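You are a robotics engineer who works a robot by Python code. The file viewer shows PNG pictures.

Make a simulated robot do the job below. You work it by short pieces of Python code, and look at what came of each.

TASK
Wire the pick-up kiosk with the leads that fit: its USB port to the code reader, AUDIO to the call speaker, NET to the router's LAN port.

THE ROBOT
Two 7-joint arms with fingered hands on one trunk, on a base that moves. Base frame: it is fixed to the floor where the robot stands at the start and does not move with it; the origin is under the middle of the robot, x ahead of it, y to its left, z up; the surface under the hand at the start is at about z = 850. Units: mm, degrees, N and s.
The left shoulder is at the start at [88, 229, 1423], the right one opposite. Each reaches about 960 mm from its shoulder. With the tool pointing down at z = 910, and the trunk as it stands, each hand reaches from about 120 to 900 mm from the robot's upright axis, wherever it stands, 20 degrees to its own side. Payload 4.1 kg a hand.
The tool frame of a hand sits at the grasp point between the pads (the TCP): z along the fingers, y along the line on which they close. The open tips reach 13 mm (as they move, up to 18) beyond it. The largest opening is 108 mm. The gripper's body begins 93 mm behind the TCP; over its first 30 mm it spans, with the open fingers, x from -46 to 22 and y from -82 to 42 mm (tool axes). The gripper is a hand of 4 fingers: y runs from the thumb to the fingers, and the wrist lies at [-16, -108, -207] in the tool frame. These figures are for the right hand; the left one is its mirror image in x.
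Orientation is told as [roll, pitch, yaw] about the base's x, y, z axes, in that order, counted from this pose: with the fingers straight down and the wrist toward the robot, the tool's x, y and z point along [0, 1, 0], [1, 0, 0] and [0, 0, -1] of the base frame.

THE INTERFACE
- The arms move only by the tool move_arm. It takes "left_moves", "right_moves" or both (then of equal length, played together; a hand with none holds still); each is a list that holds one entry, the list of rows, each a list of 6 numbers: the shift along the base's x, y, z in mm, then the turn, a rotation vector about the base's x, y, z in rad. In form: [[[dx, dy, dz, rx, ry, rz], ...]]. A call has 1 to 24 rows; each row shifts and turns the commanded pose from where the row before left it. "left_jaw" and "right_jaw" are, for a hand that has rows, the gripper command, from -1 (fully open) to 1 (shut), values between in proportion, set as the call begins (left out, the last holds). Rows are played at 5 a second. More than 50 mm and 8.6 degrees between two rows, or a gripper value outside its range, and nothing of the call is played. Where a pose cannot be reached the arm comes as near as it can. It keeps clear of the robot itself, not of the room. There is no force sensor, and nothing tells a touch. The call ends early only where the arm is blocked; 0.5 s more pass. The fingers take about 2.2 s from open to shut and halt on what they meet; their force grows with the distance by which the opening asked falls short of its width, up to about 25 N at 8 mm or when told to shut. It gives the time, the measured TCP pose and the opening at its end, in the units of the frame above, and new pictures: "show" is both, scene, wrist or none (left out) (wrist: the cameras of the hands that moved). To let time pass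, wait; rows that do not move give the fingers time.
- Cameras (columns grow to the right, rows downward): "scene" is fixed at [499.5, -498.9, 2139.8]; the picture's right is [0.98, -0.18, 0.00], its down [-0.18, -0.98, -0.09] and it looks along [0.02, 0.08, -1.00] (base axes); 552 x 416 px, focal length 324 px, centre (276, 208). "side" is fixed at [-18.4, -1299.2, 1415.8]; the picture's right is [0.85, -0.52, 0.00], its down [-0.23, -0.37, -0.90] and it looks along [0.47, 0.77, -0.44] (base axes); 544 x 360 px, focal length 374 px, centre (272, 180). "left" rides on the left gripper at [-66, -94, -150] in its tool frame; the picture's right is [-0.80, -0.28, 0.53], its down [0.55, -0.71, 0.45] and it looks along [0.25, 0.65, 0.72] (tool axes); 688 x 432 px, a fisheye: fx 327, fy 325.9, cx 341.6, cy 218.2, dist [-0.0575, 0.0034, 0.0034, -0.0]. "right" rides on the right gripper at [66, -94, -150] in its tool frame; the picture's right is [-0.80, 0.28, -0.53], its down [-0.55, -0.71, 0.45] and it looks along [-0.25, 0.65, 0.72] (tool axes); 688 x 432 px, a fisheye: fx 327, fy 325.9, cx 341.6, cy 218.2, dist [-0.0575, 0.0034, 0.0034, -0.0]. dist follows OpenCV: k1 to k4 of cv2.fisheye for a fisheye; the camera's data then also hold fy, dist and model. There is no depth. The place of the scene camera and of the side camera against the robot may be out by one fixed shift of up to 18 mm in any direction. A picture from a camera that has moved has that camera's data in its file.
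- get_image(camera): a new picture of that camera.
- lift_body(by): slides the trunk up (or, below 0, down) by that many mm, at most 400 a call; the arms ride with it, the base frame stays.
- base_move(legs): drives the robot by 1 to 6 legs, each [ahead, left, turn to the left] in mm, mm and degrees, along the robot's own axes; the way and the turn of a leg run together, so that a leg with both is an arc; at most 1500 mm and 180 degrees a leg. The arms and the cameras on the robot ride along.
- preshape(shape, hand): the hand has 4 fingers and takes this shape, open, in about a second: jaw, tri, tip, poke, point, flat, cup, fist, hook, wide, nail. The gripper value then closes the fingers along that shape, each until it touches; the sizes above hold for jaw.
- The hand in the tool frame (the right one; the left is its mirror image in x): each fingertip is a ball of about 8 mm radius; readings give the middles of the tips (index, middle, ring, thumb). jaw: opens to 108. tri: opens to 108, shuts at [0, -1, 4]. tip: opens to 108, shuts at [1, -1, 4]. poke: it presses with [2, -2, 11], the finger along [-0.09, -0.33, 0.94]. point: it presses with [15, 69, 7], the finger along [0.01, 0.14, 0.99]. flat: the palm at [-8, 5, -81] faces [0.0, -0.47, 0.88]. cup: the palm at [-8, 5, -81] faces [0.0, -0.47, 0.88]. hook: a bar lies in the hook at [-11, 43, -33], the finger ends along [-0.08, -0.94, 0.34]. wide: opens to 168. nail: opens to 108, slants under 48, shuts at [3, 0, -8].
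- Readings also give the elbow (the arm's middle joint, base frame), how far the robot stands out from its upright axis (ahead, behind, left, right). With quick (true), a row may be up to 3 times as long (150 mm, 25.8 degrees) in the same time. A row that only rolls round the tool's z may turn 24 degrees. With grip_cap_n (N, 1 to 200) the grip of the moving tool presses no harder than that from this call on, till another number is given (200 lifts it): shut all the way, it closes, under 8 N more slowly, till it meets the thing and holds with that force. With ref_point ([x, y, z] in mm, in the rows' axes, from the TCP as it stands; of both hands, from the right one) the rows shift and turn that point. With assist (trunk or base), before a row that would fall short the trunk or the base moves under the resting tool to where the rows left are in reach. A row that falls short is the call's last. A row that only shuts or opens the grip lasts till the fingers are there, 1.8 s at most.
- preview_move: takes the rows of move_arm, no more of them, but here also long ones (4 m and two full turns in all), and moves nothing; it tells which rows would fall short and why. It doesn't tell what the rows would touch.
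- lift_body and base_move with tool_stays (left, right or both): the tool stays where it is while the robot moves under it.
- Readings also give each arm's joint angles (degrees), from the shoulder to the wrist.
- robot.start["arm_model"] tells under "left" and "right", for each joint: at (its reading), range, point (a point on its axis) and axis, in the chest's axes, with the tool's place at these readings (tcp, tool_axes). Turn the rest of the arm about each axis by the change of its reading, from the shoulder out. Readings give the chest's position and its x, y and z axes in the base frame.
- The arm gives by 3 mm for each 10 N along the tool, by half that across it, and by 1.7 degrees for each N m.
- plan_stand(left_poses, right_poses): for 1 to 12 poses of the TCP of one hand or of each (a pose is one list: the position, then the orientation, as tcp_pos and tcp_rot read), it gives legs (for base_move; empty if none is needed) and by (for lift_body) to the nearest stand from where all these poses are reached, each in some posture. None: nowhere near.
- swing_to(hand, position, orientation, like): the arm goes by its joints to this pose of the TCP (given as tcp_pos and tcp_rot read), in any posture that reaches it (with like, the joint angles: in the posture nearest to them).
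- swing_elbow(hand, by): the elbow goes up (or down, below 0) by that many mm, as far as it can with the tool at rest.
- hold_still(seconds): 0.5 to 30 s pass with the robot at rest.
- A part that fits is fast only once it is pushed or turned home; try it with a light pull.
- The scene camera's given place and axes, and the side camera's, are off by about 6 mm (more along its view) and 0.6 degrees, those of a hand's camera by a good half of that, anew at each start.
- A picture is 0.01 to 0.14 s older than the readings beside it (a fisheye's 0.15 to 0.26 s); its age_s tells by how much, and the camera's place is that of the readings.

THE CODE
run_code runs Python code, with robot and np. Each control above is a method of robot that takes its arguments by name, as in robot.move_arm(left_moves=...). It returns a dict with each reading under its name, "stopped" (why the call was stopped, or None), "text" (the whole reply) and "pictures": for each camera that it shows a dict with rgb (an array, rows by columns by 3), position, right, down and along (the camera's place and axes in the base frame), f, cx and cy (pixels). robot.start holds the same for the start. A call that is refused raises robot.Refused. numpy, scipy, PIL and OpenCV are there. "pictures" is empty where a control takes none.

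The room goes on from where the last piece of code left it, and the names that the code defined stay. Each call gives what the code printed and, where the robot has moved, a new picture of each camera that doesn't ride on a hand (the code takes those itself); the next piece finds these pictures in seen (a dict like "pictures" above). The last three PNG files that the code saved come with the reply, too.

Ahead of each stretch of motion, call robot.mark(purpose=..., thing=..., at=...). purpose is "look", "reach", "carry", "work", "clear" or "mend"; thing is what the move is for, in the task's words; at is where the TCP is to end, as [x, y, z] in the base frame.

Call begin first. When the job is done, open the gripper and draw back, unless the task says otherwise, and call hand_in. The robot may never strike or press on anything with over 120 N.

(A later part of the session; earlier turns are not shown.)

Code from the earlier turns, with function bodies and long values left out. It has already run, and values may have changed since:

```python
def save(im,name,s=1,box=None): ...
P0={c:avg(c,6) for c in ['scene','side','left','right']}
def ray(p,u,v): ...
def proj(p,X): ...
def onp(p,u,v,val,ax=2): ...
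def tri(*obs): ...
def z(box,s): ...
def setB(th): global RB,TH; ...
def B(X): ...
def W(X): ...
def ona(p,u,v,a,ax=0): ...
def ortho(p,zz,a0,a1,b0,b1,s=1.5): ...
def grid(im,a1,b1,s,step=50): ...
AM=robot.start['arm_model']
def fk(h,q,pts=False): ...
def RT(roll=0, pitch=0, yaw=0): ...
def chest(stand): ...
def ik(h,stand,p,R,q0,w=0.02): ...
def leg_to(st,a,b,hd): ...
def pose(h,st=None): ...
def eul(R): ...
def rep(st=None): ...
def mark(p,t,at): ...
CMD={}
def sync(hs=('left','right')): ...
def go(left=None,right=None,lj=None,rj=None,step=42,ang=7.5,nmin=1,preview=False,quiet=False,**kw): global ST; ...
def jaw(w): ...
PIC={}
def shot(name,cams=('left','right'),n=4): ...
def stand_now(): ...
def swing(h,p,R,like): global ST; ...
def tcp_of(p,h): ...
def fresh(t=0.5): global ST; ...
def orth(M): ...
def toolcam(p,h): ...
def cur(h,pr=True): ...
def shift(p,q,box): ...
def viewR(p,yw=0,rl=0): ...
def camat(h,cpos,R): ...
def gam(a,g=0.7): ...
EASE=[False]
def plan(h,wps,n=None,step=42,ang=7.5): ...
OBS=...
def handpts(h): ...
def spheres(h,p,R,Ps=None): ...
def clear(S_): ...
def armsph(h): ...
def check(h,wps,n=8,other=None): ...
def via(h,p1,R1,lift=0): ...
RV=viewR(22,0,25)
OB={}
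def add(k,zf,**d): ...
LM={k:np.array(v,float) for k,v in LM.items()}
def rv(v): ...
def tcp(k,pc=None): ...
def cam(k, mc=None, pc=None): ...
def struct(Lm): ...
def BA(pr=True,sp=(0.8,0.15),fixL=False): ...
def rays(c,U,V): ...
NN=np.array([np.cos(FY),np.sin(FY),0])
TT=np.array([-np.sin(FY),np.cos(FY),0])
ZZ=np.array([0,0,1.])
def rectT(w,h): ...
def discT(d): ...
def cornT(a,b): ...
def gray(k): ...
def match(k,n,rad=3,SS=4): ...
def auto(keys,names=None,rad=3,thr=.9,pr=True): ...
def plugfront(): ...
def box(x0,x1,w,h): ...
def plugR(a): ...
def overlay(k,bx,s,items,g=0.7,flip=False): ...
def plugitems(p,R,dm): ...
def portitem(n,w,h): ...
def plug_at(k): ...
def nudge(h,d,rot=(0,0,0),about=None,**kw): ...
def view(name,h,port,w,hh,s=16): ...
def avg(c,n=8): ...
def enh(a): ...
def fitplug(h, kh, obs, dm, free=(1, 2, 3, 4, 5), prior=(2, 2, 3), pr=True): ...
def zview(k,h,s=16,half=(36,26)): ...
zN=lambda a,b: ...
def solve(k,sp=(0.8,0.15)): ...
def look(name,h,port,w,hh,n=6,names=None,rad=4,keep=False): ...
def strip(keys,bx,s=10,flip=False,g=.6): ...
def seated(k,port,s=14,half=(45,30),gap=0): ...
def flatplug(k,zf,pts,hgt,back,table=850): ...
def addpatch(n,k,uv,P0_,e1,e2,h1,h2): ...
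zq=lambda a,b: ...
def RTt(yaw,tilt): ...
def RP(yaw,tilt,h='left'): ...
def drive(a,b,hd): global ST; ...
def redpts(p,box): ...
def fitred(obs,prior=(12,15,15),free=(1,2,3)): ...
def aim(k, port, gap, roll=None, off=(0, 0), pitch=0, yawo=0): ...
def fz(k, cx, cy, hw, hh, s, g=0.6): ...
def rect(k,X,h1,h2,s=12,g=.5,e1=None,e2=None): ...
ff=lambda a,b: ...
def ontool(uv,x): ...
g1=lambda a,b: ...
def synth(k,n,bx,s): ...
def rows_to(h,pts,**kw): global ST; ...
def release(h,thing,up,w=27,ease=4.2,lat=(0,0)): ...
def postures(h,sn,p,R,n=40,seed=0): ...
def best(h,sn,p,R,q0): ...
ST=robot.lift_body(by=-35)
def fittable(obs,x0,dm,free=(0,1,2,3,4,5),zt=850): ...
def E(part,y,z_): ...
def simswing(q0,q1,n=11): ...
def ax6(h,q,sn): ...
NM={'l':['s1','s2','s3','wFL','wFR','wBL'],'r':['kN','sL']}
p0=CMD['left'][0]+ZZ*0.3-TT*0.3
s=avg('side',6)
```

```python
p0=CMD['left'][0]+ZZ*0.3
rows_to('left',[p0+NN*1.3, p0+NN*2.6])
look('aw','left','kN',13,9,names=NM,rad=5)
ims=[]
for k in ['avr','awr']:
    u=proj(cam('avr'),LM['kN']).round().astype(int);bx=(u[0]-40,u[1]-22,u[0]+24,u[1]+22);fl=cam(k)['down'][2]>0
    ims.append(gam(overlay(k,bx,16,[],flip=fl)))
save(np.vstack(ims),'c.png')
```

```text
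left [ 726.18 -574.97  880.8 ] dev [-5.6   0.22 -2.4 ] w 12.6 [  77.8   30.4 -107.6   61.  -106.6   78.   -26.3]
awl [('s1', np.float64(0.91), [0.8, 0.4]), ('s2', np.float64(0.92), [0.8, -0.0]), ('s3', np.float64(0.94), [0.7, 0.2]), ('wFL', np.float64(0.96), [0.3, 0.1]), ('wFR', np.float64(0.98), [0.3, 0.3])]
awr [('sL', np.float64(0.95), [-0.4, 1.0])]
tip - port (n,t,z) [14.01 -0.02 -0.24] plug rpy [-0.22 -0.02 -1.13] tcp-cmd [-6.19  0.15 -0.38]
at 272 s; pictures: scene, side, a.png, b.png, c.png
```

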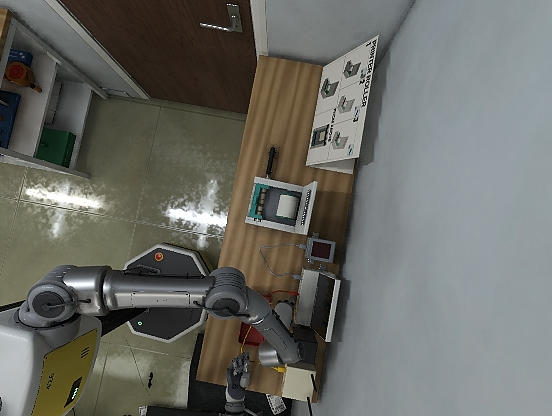

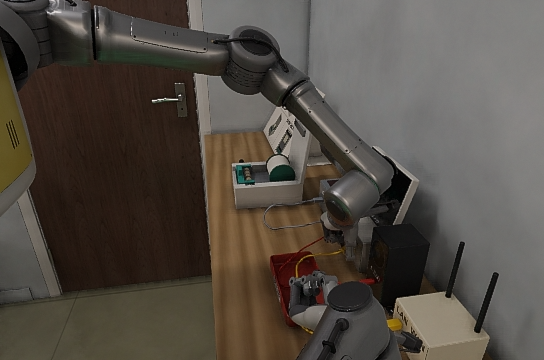

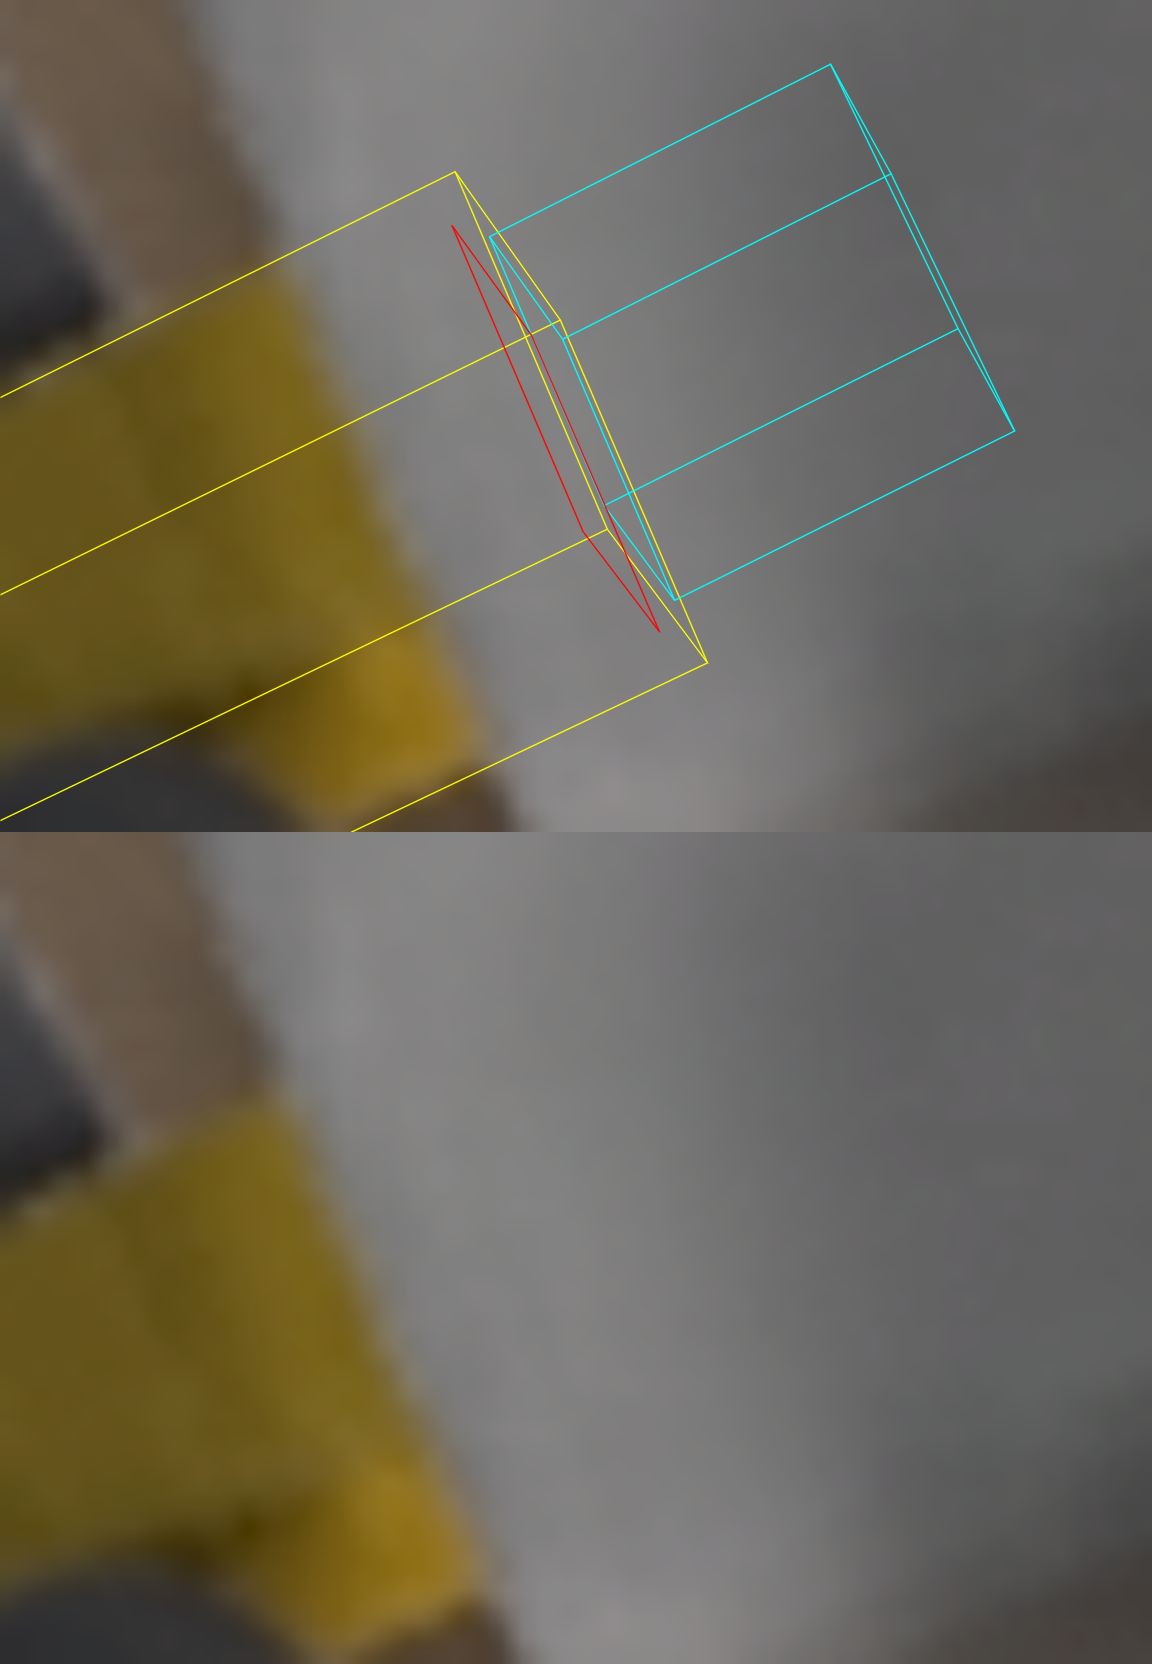

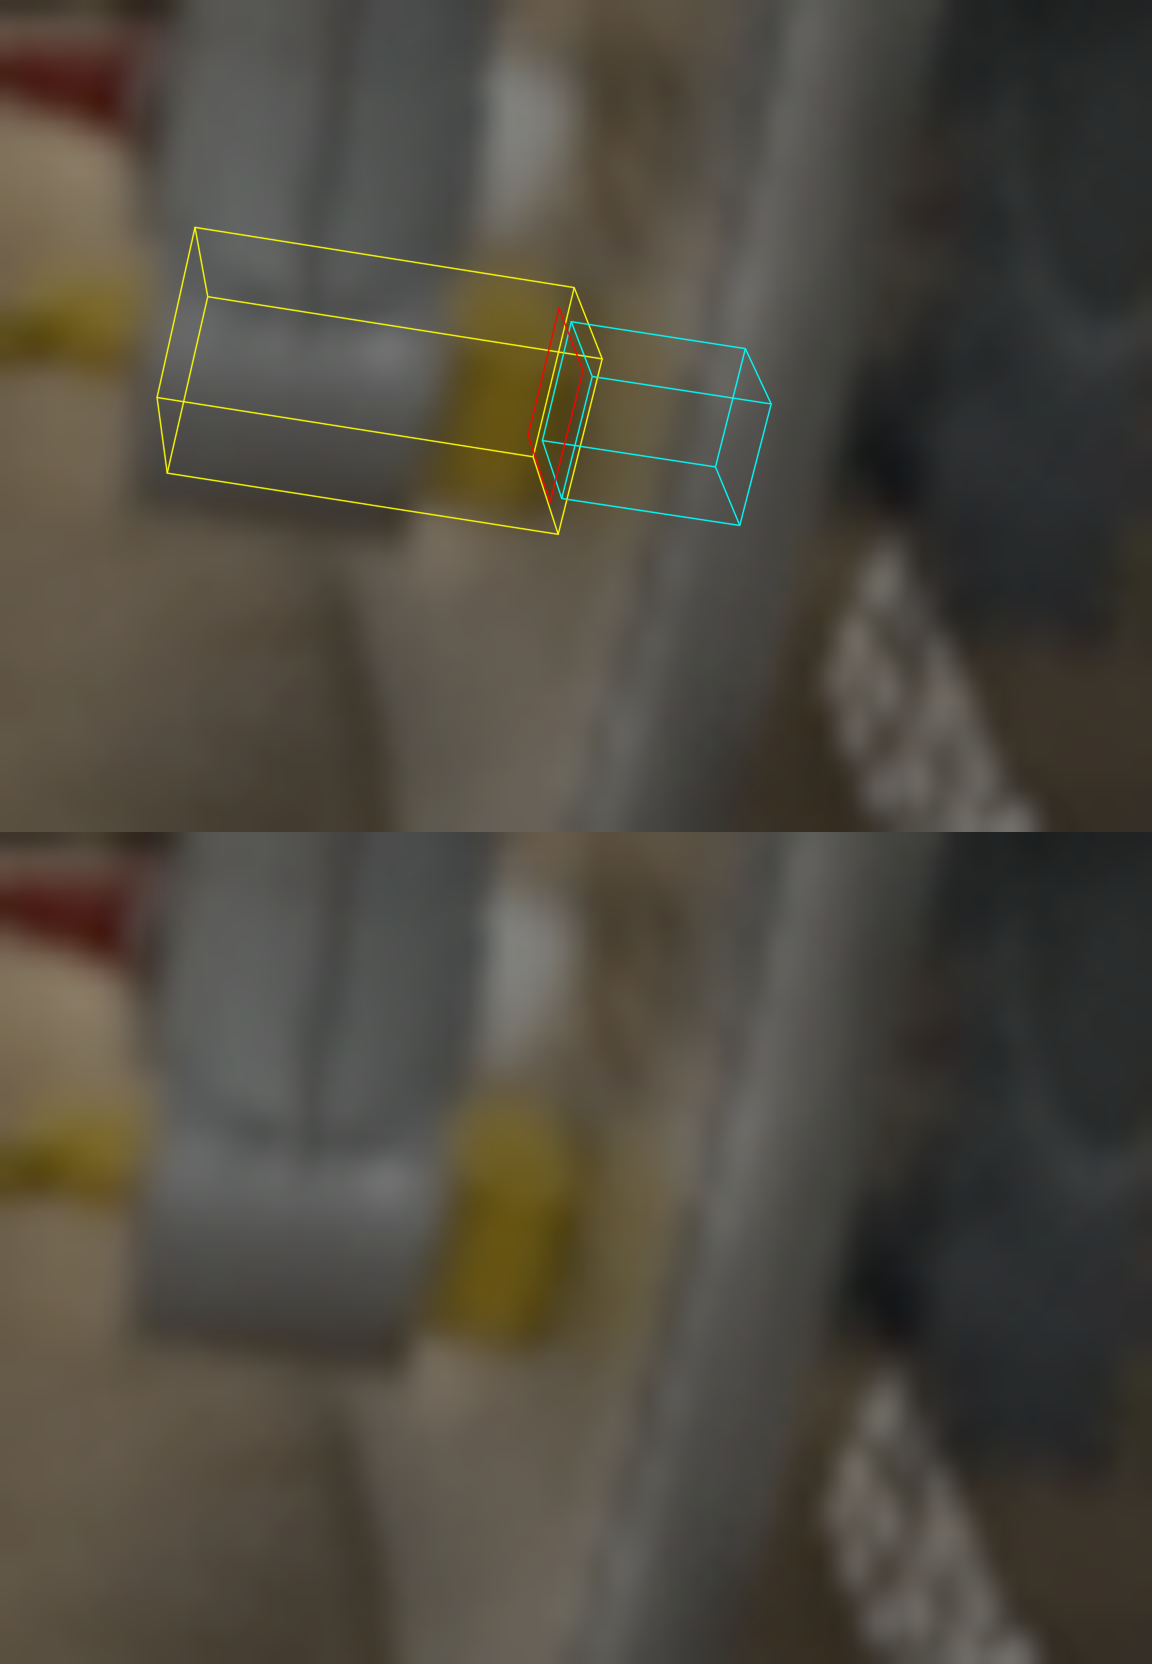

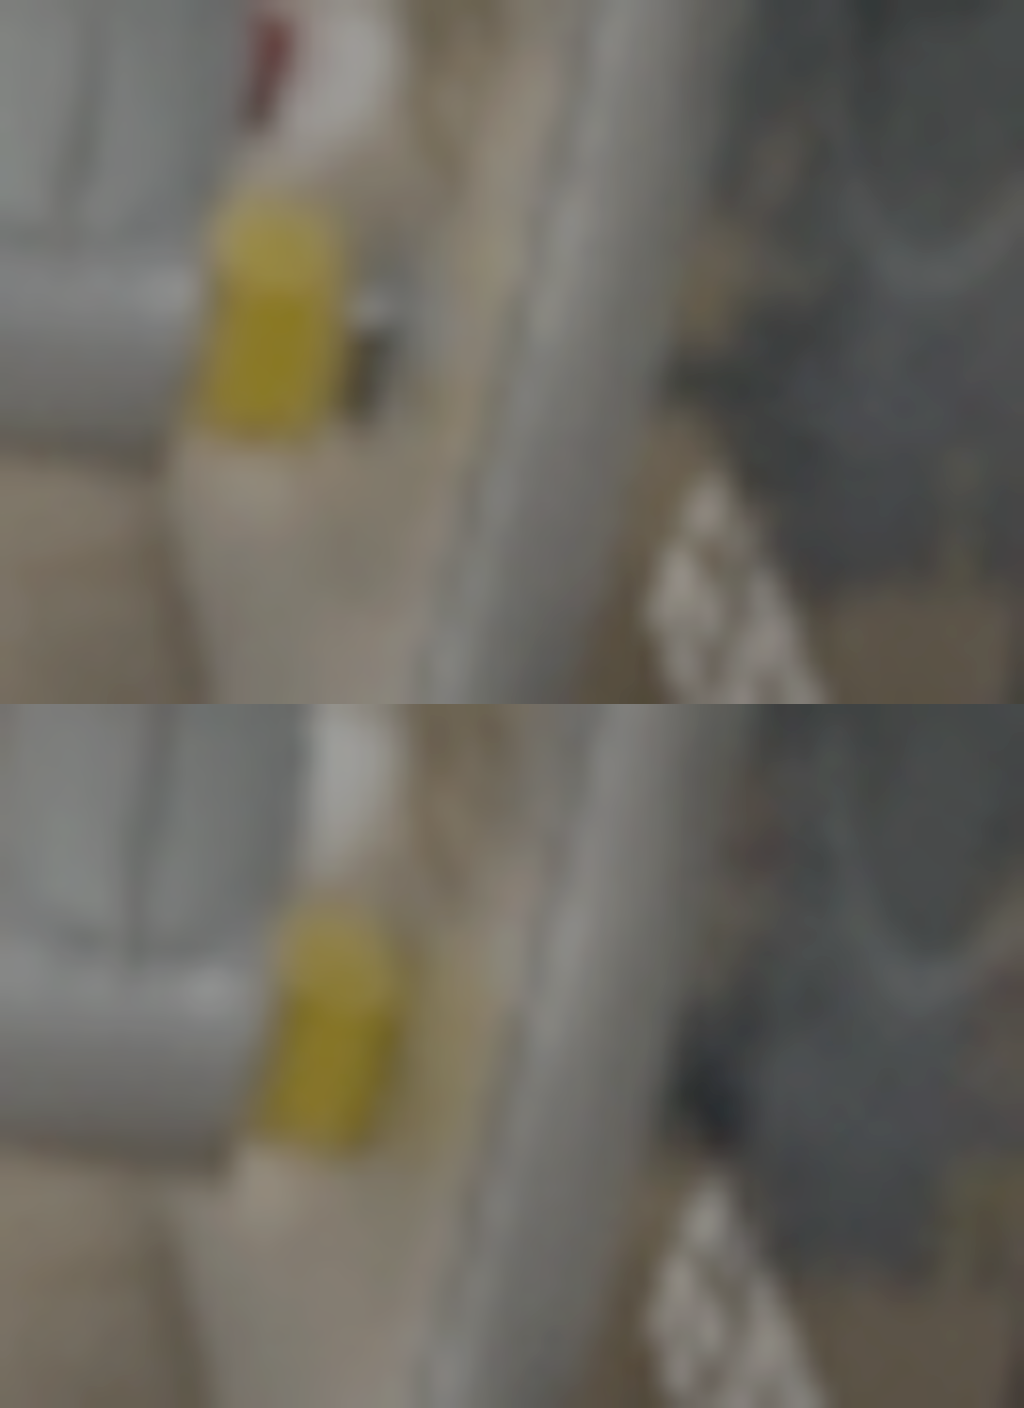

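```python
release('left','kiosk NET plug',[(np.array([676,-574,950.]),RP(92,8))],w=29,ease=5.5)
shot('ax',n=6)
for k in ['axl','axr']:
    auto([k],NM[k[-1]],6);solve(k)
    for kk in [q for q in OB if q[0]==k]: del OB[kk]
save(gam(seated('axr','kN')),'a.png')
save(gam(seated('axl','kN')),'b.png')
```

```text
left [ 676.57 -574.03  948.5 ] [-8.2  0.1 91.9] dev [ 0.57 -0.03 -1.5 ] [-0.09 -0.2  -0.1 ] w 29.1 q [  84.3   36.7 -107.8   78.4 -103.8   86.3  -17.3]
axl []
axr [('sL', np.float64(0.94), [0.2, -0.0])]
at 277 s; pictures: scene, side, a.png, b.png
```

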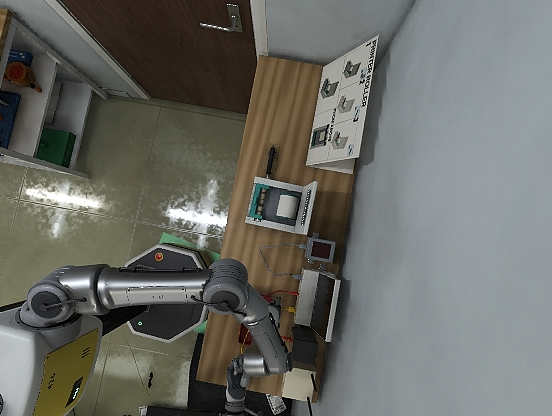

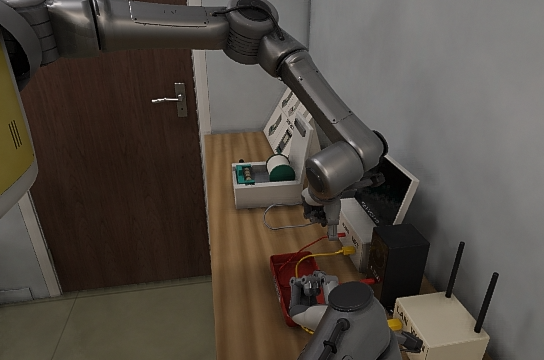

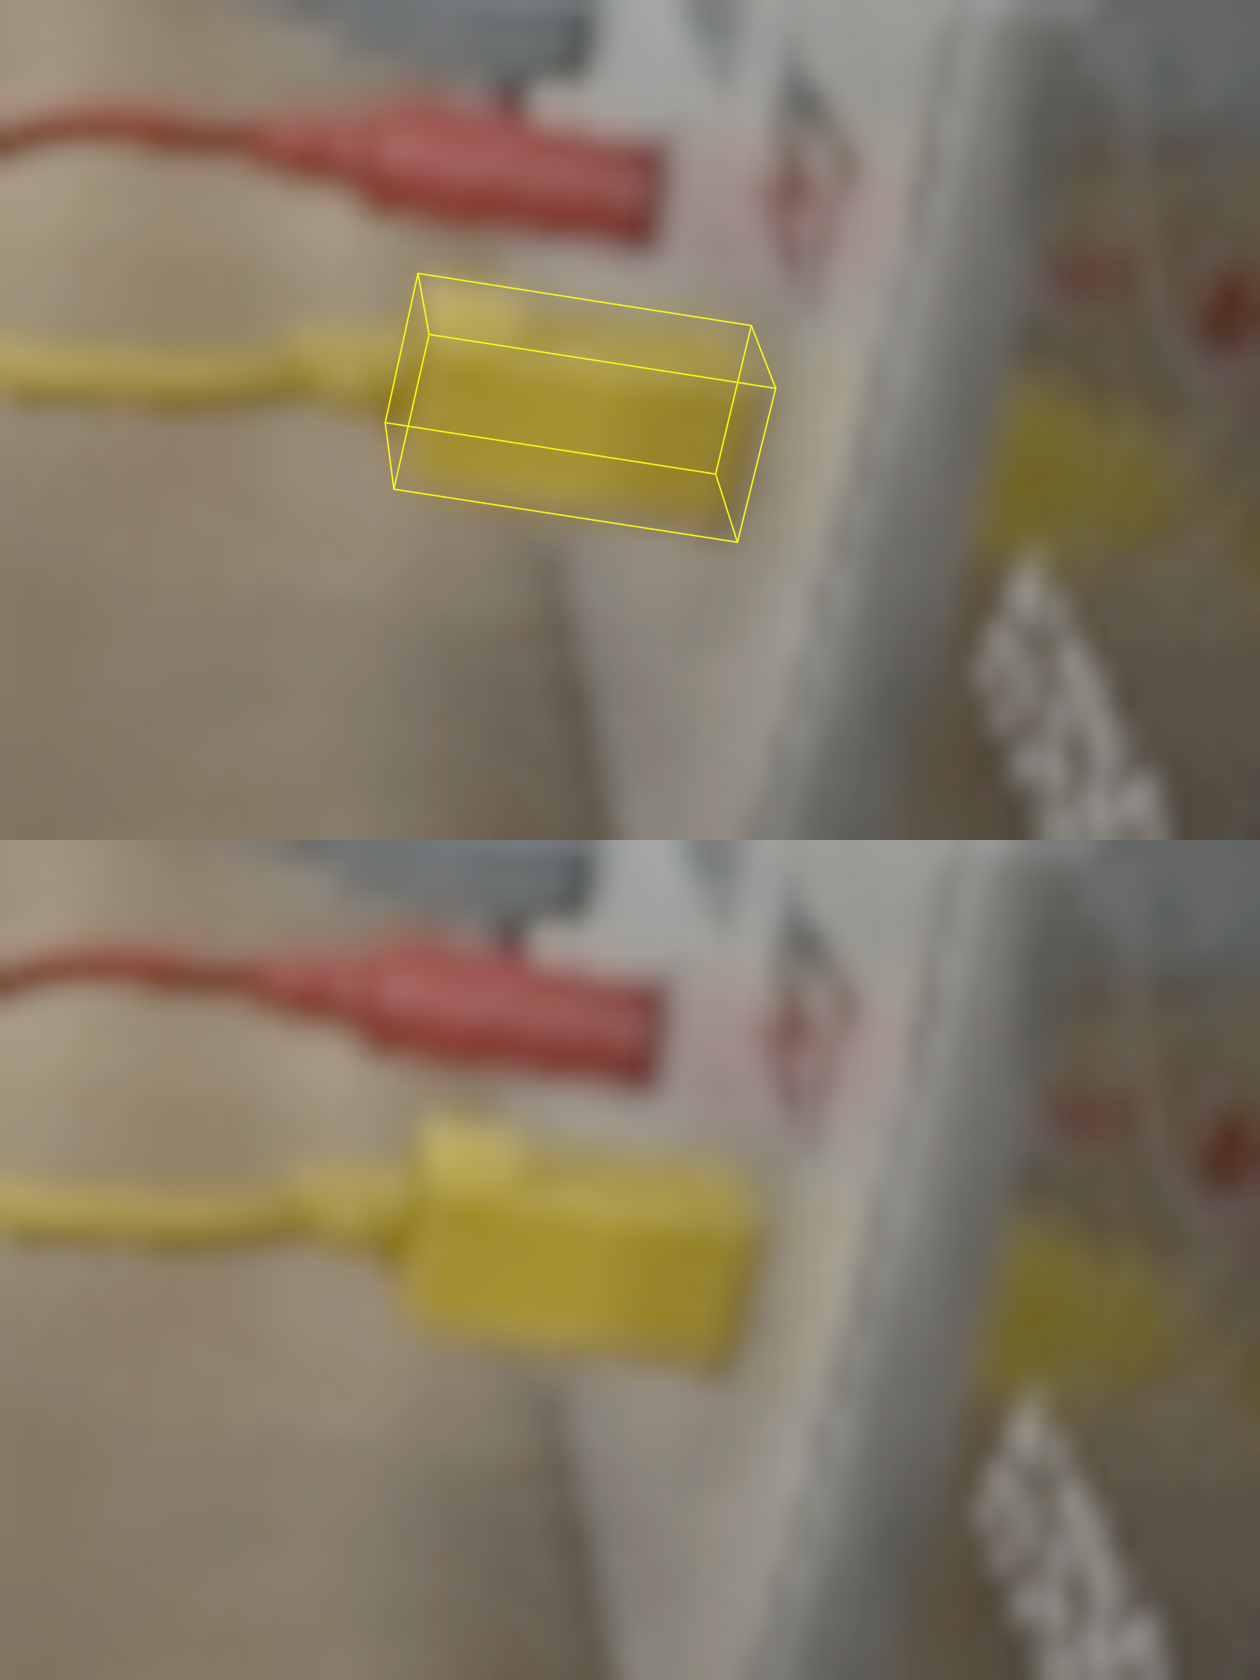

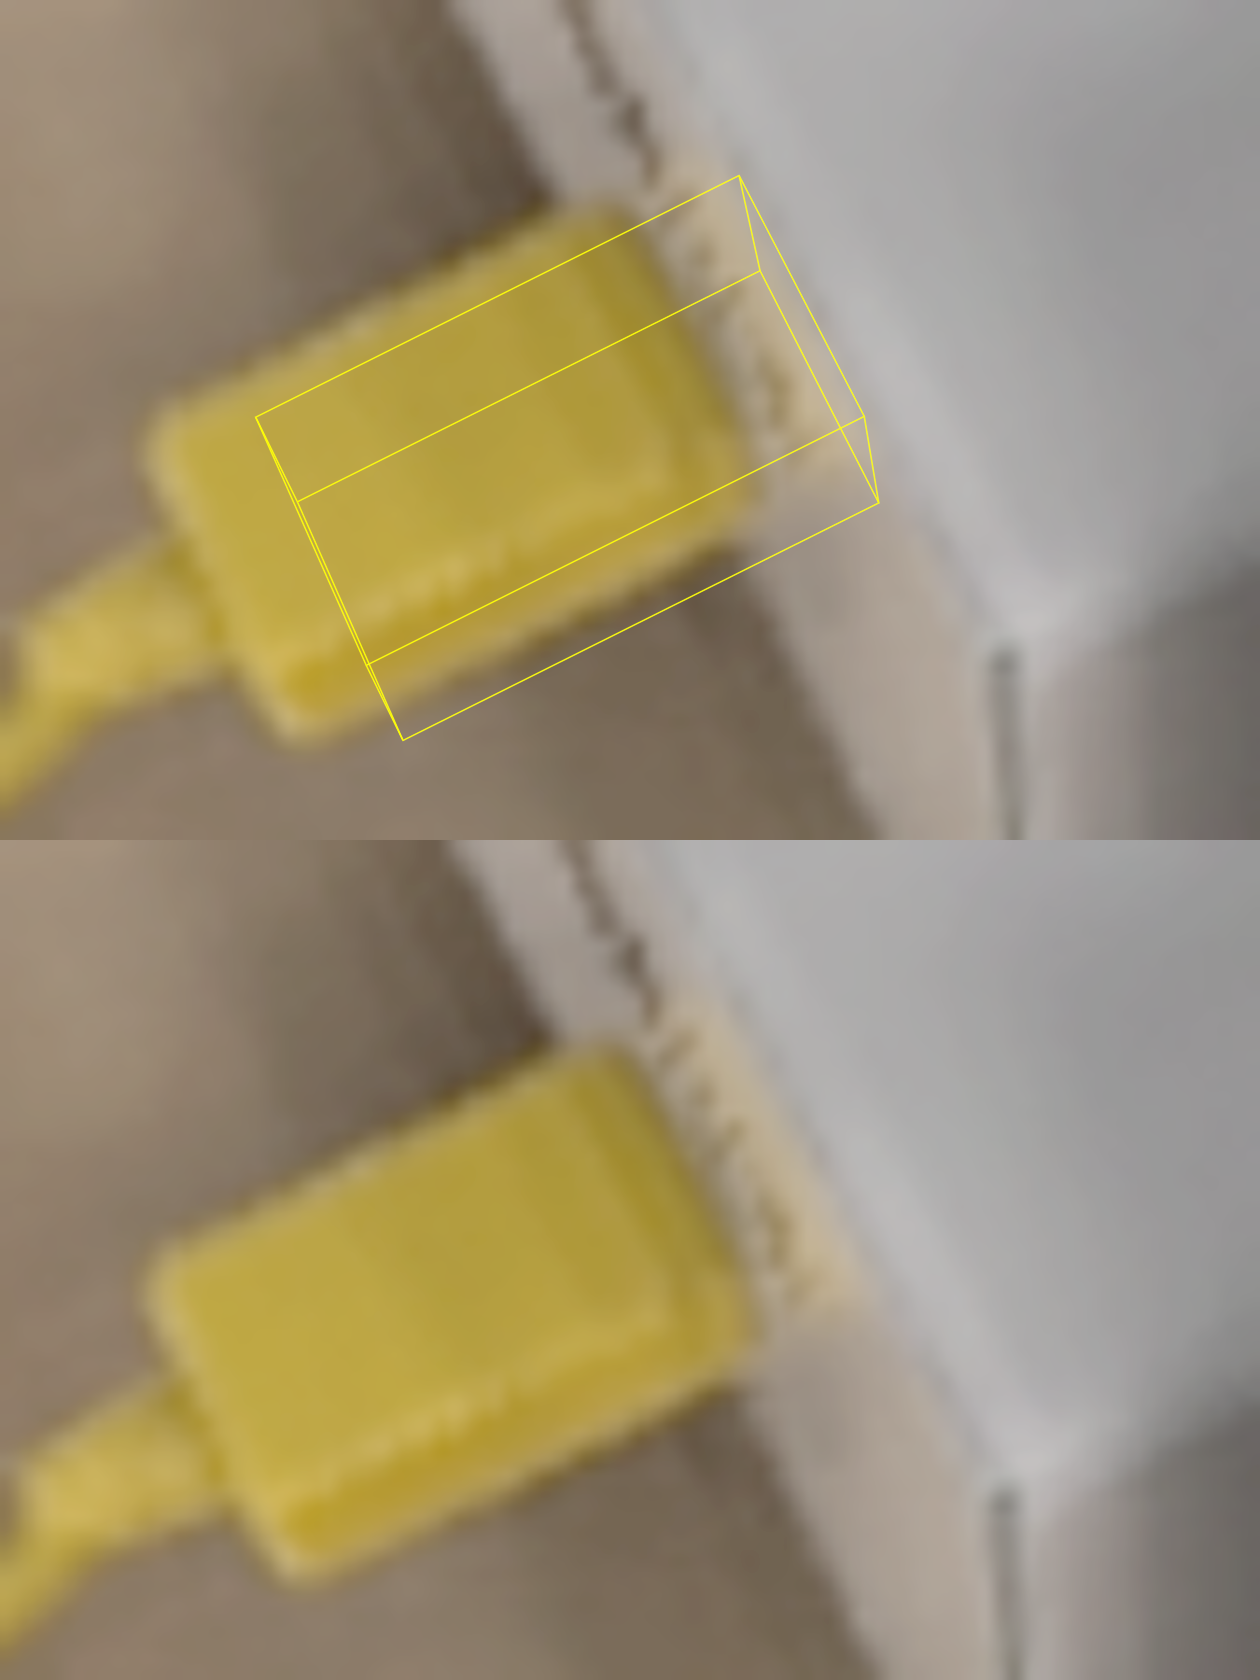

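```python
print(OBS)
sc=avg('scene',8)
A_=grid(ortho(P0['scene'],921,440,900,-520,120,2),900,120,2)
B_=grid(ortho(sc,921,440,900,-520,120,2),900,120,2)
save(np.vstack([np.array(A_),np.array(B_)]),'a.png')
save(gam(PIC['axl']['rgb']),'b.png',2)
```

```text
{'table': [425, 890, -900, 420, 800, 850], 'tray': [548, 656, -732, -536, 850, 879], 'kiosk': [747, 870, -613, -412, 850, 931], 'screen': [810, 885, -613, -412, 930, 1080], 'spk': [746, 835, -720, -644, 850, 1000], 'router': [744, 852, -882, -768, 850, 927], 'ant': [830, 850, -872, -778, 900, 1060], 'reader': [750, 852, -375, -298, 850, 932], 'prn': [503, 708, -286, -105, 850, 922], 'roll': [610, 700, -250, -140, 900, 968], 'lid': [690, 735, -286, -105, 920, 1088], 'wall': [890, 1000, -2000, 500, 0, 2500], 'sheet': [698, 890, -10, 420, 850, 1130], 'roller': [530, 582, -100, 55, 850, 882]}
at 277 s; pictures: a.png, b.png
```

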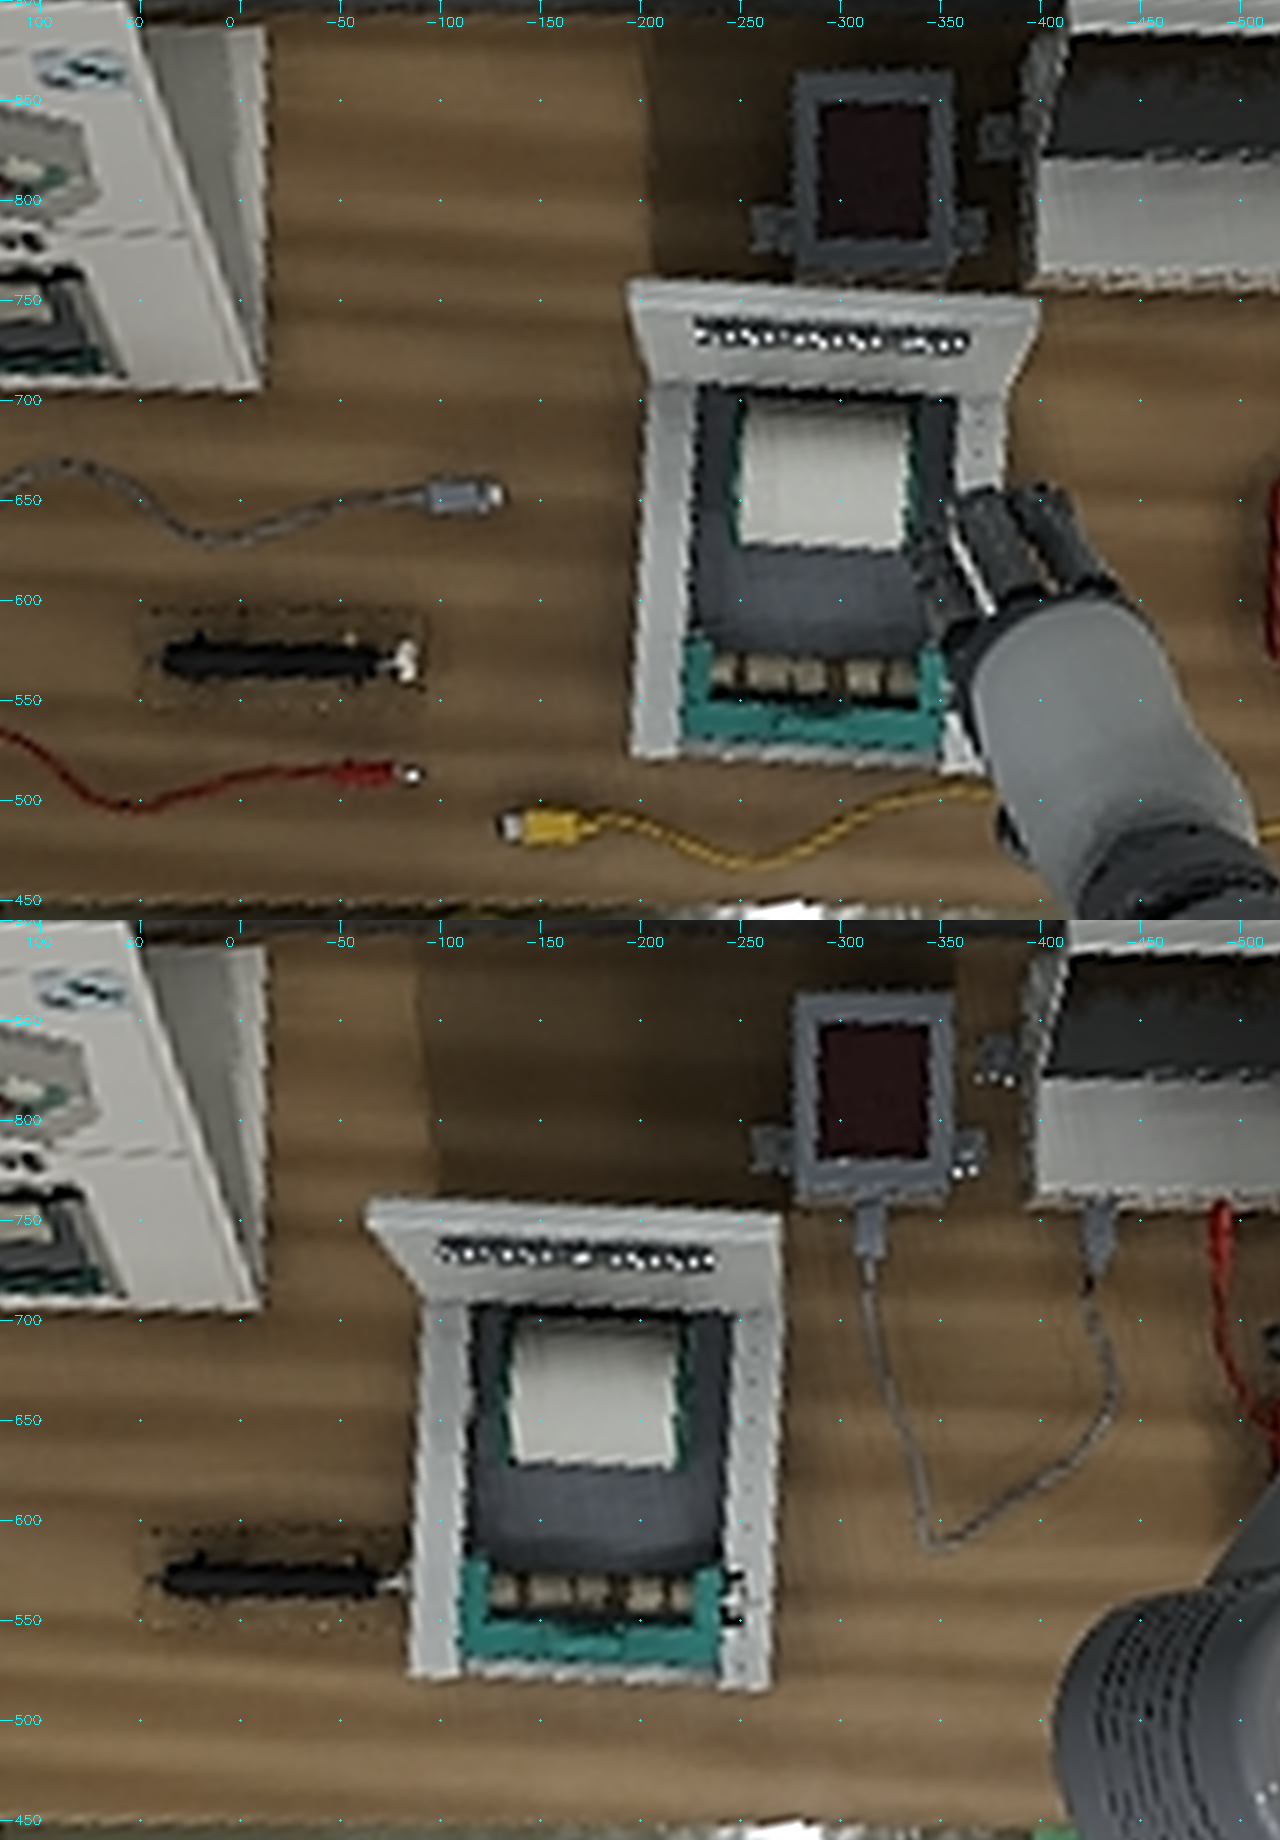

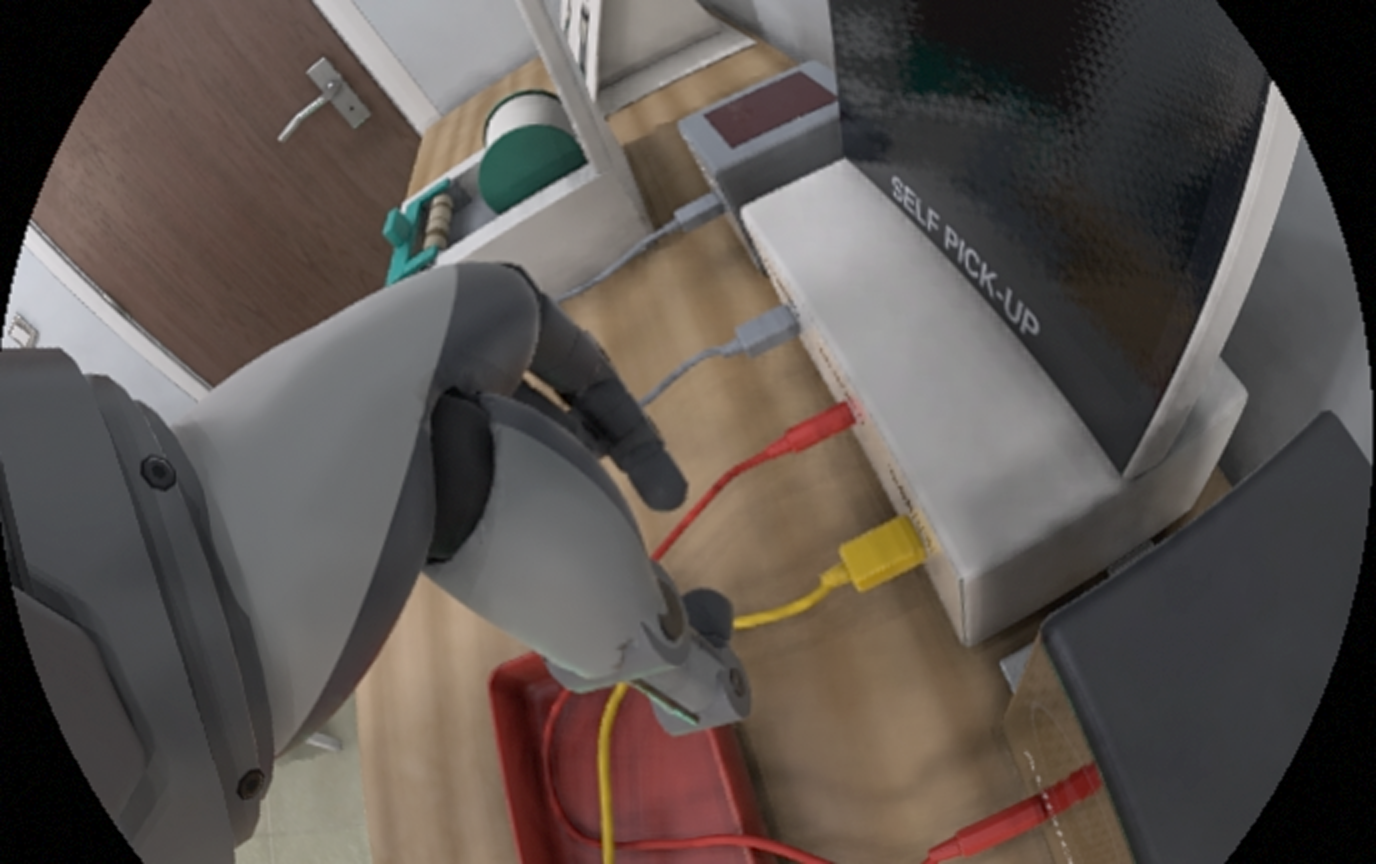

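```python
print(np.array(AM['left']['range']))
sn=stand_now();print(sn)
qn=np.array(ST['left_joint angles'])
for yaw in [90,60,30,0,-30,-60,-90]:
    for p in [(642,-40,862),(610,-150,862)]:
        print(yaw,p,[(o[0].round().astype(int).tolist(),round(o[1])) for o in postures('left',sn,np.array(p,float),RT(0,0,yaw),25)])
```

```text
[[ -66.  170.]
 [ -23.  147.]
 [-147.  147.]
 [   2.  144.]
 [-164.  164.]
 [-115.  115.]
 [-172.  172.]]
(np.float64(37.76105264710801), np.float64(-745.7165969072852), np.float64(-4.899999999999999), 1356.2)
90 (642, -40, 862) [([50, 67, -90, 38, -107, 52, -84], 36), ([22, 51, -23, 55, 20, -74, 97], 41), ([33, 66, -63, 61, 46, -65, 115], 50), ([37, 21, 75, 61, 132, 63, -145], 27), ([27, 32, 20, 46, -16, -72, 75], 43)]
90 (610, -150, 862) [([54, 72, -94, 67, -118, 62, -58], 46), ([77, 12, 143, 89, 114, 18, 170], 2), ([21, 15, 29, 71, -31, -83, 69], 32), ([27, 68, -60, 86, 39, -79, 131], 36), ([28, 6, 62, 87, 137, 76, -143], 27)]
60 (642, -40, 862) [([45, 74, -88, 48, -109, 32, -104], 46), ([56, 20, 121, 69, 141, 40, 141], 23), ([13, 50, -9, 63, 18, -59, 66], 56), ([25, 72, -62, 68, 38, -45, 99], 66), ([38, 76, -88, 69, 41, -37, 111], 59)]
60 (610, -150, 862) [([49, 78, -89, 77, -133, 47, -74], 31), ([57, 1, 117, 92, 151, 46, 139], 13), ([8, 27, 13, 84, -6, -75, 55], 40), ([24, 76, -66, 91, 28, -58, 118], 53), ([18, 10, 58, 89, 164, 71, -170], 0), ([4, 52, -17, 87, 14, -72, 85], 43)]
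30 (642, -40, 862) [([21, 72, -47, 44, -89, 23, -172], 0), ([21, 74, -59, 67, 45, -22, 67], 65), ([68, 66, -144, 49, -143, -6, -56], 3), ([9, 54, -7, 65, 38, -44, 30], 63), ([70, 65, -146, 62, 154, 8, 8], 1), ([33, 78, -85, 65, 35, -12, 91], 62)]
30 (610, -150, 862) [([30, 82, -67, 76, -131, 28, -110], 33), ([11, 77, -53, 89, 21, -36, 91], 55), ([-2, 57, -16, 89, 24, -50, 58], 55)]
0 (642, -40, 862) [([29, 72, -82, 40, 1, 25, 98], 38), ([19, 69, -37, 55, 99, -30, -24], 53), ([57, 66, -131, 32, -147, -33, -81], 16), ([14, 60, -11, 55, 78, -42, -25], 53)]
0 (610, -150, 862) [([18, 82, -67, 83, 29, -8, 66], 61), ([67, 79, -127, 84, 141, 11, -22], 20), ([65, 78, -126, 68, -134, -10, -106], 21), ([-2, 62, -15, 86, 54, -37, 13], 58), ([8, 77, -46, 86, 49, -18, 38], 58)]
-30 (642, -40, 862) []
-30 (610, -150, 862) [([65, 72, -132, 54, -148, -36, -110], 15), ([24, 77, -73, 59, -9, 31, 81], 57), ([10, 71, -28, 74, 104, -39, -47], 60)]
-60 (642, -40, 862) []
-60 (610, -150, 862) [([59, 61, -135, 30, -154, -65, -121], 10), ([32, 68, -79, 33, -15, 63, 61], 31), ([20, 60, -13, 53, 101, -73, -85], 42)]
-90 (642, -40, 862) []
-90 (610, -150, 862) []
at 277 s; pictures: none, as the robot has not moved
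```

```python
for s_ in [(58,-590,5),(50,-540,0),(50,-480,0),(50,-420,0)]:
    sn=(*s_,1356.)
    for yaw in [-60,-75,-92]:
        print(s_,yaw,[best('left',sn,np.array(p,float),RT(0,0,yaw),[30,70,-60,60,30,20,0]) for p in [(642,-40,990),(642,-45,862),(612,-150,862)]])
    print('   ',[(o[0].round().astype(int).tolist(),round(o[1])) for o in postures('left',sn,np.array((642,-45,862.)),RT(0,0,-92),25)])
```

```text
(58, -590, 5) -60 [([58, 73, -93, 56, -23, 56, 78], 54), ([53, 59, -108, 41, -2, 54, 62], 39), ([44, 65, -83, 66, -35, 38, 84], 64)]
(58, -590, 5) -75 [([63, 68, -103, 46, -18, 69, 64], 44), ([56, 51, -124, 25, 9, 71, 49], 23), ([49, 62, -90, 59, -30, 50, 70], 57)]
(58, -590, 5) -92 [([67, 60, -115, 34, -13, 82, 48], 32), None, ([54, 57, -98, 51, -27, 62, 55], 49)]
    []
(50, -540, 0) -60 [([49, 79, -82, 67, -30, 50, 86], 65), ([46, 67, -94, 55, -13, 45, 69], 53), ([36, 68, -73, 73, -45, 35, 94], 71)]
(50, -540, 0) -75 [([57, 76, -93, 59, -25, 61, 70], 54), ([51, 62, -104, 45, -9, 58, 56], 43), ([42, 66, -82, 67, -37, 44, 77], 65)]
(50, -540, 0) -92 [([64, 70, -105, 51, -21, 73, 55], 42), ([55, 55, -117, 32, -4, 73, 42], 30), ([48, 63, -89, 60, -34, 56, 63], 58)]
    [([68, 45, -142, 27, -162, -75, -133], 2), ([49, 54, -93, 26, -25, 77, 47], 24), ([40, 53, -42, 49, 108, -81, -103], 34)]
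(50, -480, 0) -60 [([46, 78, -73, 74, -42, 46, 98], 69), ([44, 67, -86, 63, -27, 38, 80], 61), ([38, 66, -74, 78, -55, 30, 106], 66)]
(50, -480, 0) -75 [([55, 76, -87, 69, -33, 55, 80], 60), ([49, 64, -93, 56, -22, 50, 66], 54), ([41, 63, -77, 72, -48, 41, 89], 70)]
(50, -480, 0) -92 [([63, 71, -98, 61, -28, 66, 64], 49), ([54, 58, -103, 46, -19, 63, 52], 44), ([48, 60, -84, 66, -43, 52, 72], 63)]
    [([76, 46, -143, 45, -162, -63, -133], 2), ([46, 57, -79, 42, -40, 69, 59], 40), ([37, 54, -42, 64, 106, -75, -92], 40)]
(50, -420, 0) -60 [([46, 76, -72, 81, -51, 42, 109], 63), ([42, 65, -80, 69, -40, 34, 92], 67), ([48, 64, -88, 83, -54, 21, 113], 59)]
(50, -420, 0) -75 [([54, 74, -82, 76, -41, 50, 90], 65), ([47, 62, -86, 63, -33, 45, 76], 61), ([37, 58, -65, 75, -66, 43, 103], 69)]
(50, -420, 0) -92 [([62, 70, -93, 69, -35, 61, 72], 54), ([53, 58, -95, 54, -30, 57, 61], 52), ([47, 57, -81, 70, -50, 49, 81], 66)]
    [([81, 44, -144, 56, -161, -54, -132], 3), ([45, 56, -75, 52, -46, 63, 67], 50), ([36, 54, -45, 74, 104, -70, -83], 45)]
at 277 s; pictures: none, as the robot has not moved
```

```python
print(eul(RV))
pL=np.array([540,-560,1080.]);RL=RP(60,0)
pR=np.array([480,-830,1060.])
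check('left',[(np.array([640,-570,1010.]),RP(85,6)),(pL,RL)],6)
check('right',[(pR,RV)],4)
sn0=stand_now()
q0,e,m,Ps=ik('left',sn0,pL,RL,np.array(ST['left_joint angles']));print(q0,e,m)
sn=(50,-500,0,1356.)
for p,yw in [((560,-50,1070),-92),((540,-50,1080),-80),((642,-42,940),-92),((642,-48,862),-92),((612,-150,862),-92)]:
    print(p,best('left',sn,np.array(p,float),RT(0,0,yw),[54,58,-105,42,-15,66,50]))
q1=np.array(best('left',sn,np.array((540,-50,1080.)),RT(0,0,-80),[54,58,-105,42,-15,66,50])[0],float)
simswing(q0,q1)
```

```text
[-128.78   57.17  136.29]
[ 659. -572.  983.] [  89.   39. -110.   85. -102.   86.  -19.] err 0.0 mrg 29 [(84, 'spk', 2), (98, 'kiosk', 0)] arms 107
[ 639. -570. 1011.] [  92.   42. -111.   92. -101.   86.  -19.] err 0.0 mrg 29 [(109, 'spk', 2), (130, 'kiosk', 0)] arms 121
[ 618. -568. 1033.] [  95.   45. -112.   99. -102.   86.  -21.] err 0.0 mrg 29 [(140, 'spk', 2), (153, 'tray', 0)] arms 127
[ 594. -565. 1053.] [  98.   47. -112.  106. -103.   87.  -23.] err 0.0 mrg 28 [(172, 'spk', 1), (173, 'tray', 0)] arms 138
[ 568. -563. 1069.] [ 101.   50. -113.  113. -104.   87.  -25.] err 0.0 mrg 28 [(189, 'tray', 0), (202, 'spk', 0)] arms 154
[ 540. -560. 1080.] [ 102.   51. -113.  120. -105.   87.  -26.] err 0.0 mrg 24 [(200, 'tray', 0), (229, 'spk', 5)] arms 174
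[ 568. -755. 1014.] [ 31.  35. -44.  98. 117. -54. 132.] err 0.0 mrg 40 [(90, 'table', 7), (92, 'tray', 5)] arms 85
[ 539. -780. 1029.] [ 28.  41. -44. 106. 118. -53. 133.] err 0.0 mrg 38 [(105, 'table', 7), (118, 'tray', 5)] arms 104
[ 510. -805. 1044.] [ 25.  46. -43. 113. 120. -51. 134.] err 0.0 mrg 31 [(121, 'table', 7), (151, 'tray', 5)] arms 128
[ 480. -830. 1060.] [ 22.  52. -41. 119. 122. -51. 133.] err 0.0 mrg 25 [(136, 'table', 7), (187, 'tray', 5)] arms 156
[ 101.93   51.48 -112.33  119.81 -105.5    87.28  -26.36] 0.018338749149577917 24.19025724335124
(560, -50, 1070) ([65, 89, -96, 83, -33, 64, 70], 51)
(540, -50, 1080) ([39, 93, -63, 90, -42, 61, 86], 54)
(642, -42, 940) ([58, 67, -99, 53, -25, 67, 57], 48)
(642, -48, 862) ([55, 58, -106, 43, -16, 65, 49], 41)
(612, -150, 862) ([48, 61, -85, 64, -40, 53, 69], 62)
[ 535. -272. 1080.] [(127, 'lid', 5), (130, 'roll', 0)] arms 391
[ 527. -277. 1063.] [(121, 'roll', 0), (138, 'prn', 0)] arms 416
[ 523. -277. 1052.] [(117, 'roll', 0), (124, 'prn', 0)] arms 423
[ 523. -269. 1044.] [(114, 'roll', 1), (115, 'prn', 0)] arms 436
[ 526. -254. 1040.] [(105, 'roll', 1), (111, 'prn', 0)] arms 459
[ 529. -232. 1038.] [(100, 'roll', 1), (109, 'prn', 0)] arms 477
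[ 532. -204. 1038.] [(98, 'roll', 1), (111, 'prn', 0)] arms 494
[ 534. -170. 1042.] [(100, 'roll', 1), (116, 'prn', 0)] arms 515
[ 535. -133. 1050.] [(108, 'roll', 1), (125, 'prn', 0)] arms 547
[ 535.  -92. 1062.] [(122, 'lid', 11), (123, 'roll', 0)] arms 591
[ 536.  -50. 1079.] [(117, 'lid', 9), (128, 'sheet', 13)] arms 642
at 277 s; pictures: none, as the robot has not moved
```

```python
EASE[0]=True
mark('clear','kiosk NET plug',pL)
go(left=[(np.array([640,-570,1010.]),RP(85,6)),(pL,RL)],right=[(pR,RV)])
mark('reach','printer',np.array([642,-48,862.]))
drive(50,-500,0)
```

```text
left [ 539.27 -559.99 1079.5 ] [ 0.2 -0.2 60.3] dev [-0.73  0.01 -0.5 ] [0.27 0.07 0.3 ] w 29.1 q [ 100.2   52.7 -109.2  121.  -106.    90.2  -26.3]
right [ 480.74 -830.92 1058.8 ] [-128.4   56.9  136.4] dev [ 0.74 -0.92 -1.2 ] [ 0.04  0.34 -0.2 ] w 0.0 q [ 22.6  53.  -41.1 119.9 122.4 -49.6 134. ]
left [ 531.74 -274.15 1080.6 ] [ 0.3 -0.1 65.3] w 29.1 q [ 100.2   52.7 -109.1  121.  -105.9   90.2  -26.4] elb [ 462.65  -94.88 1483.7 ]
right [ 497.07 -550.23 1057.  ] [-128.8   56.7  141.3] w 0.0 q [ 22.5  53.  -41.1 119.9 122.4 -49.7 133.9] elb [  275.68 -1024.28  1139.8 ]
stand [  50.68 -502.21] 0.5 chest z 1354.0 t 281.4 stopped None
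at 281 s; pictures: scene, side
```

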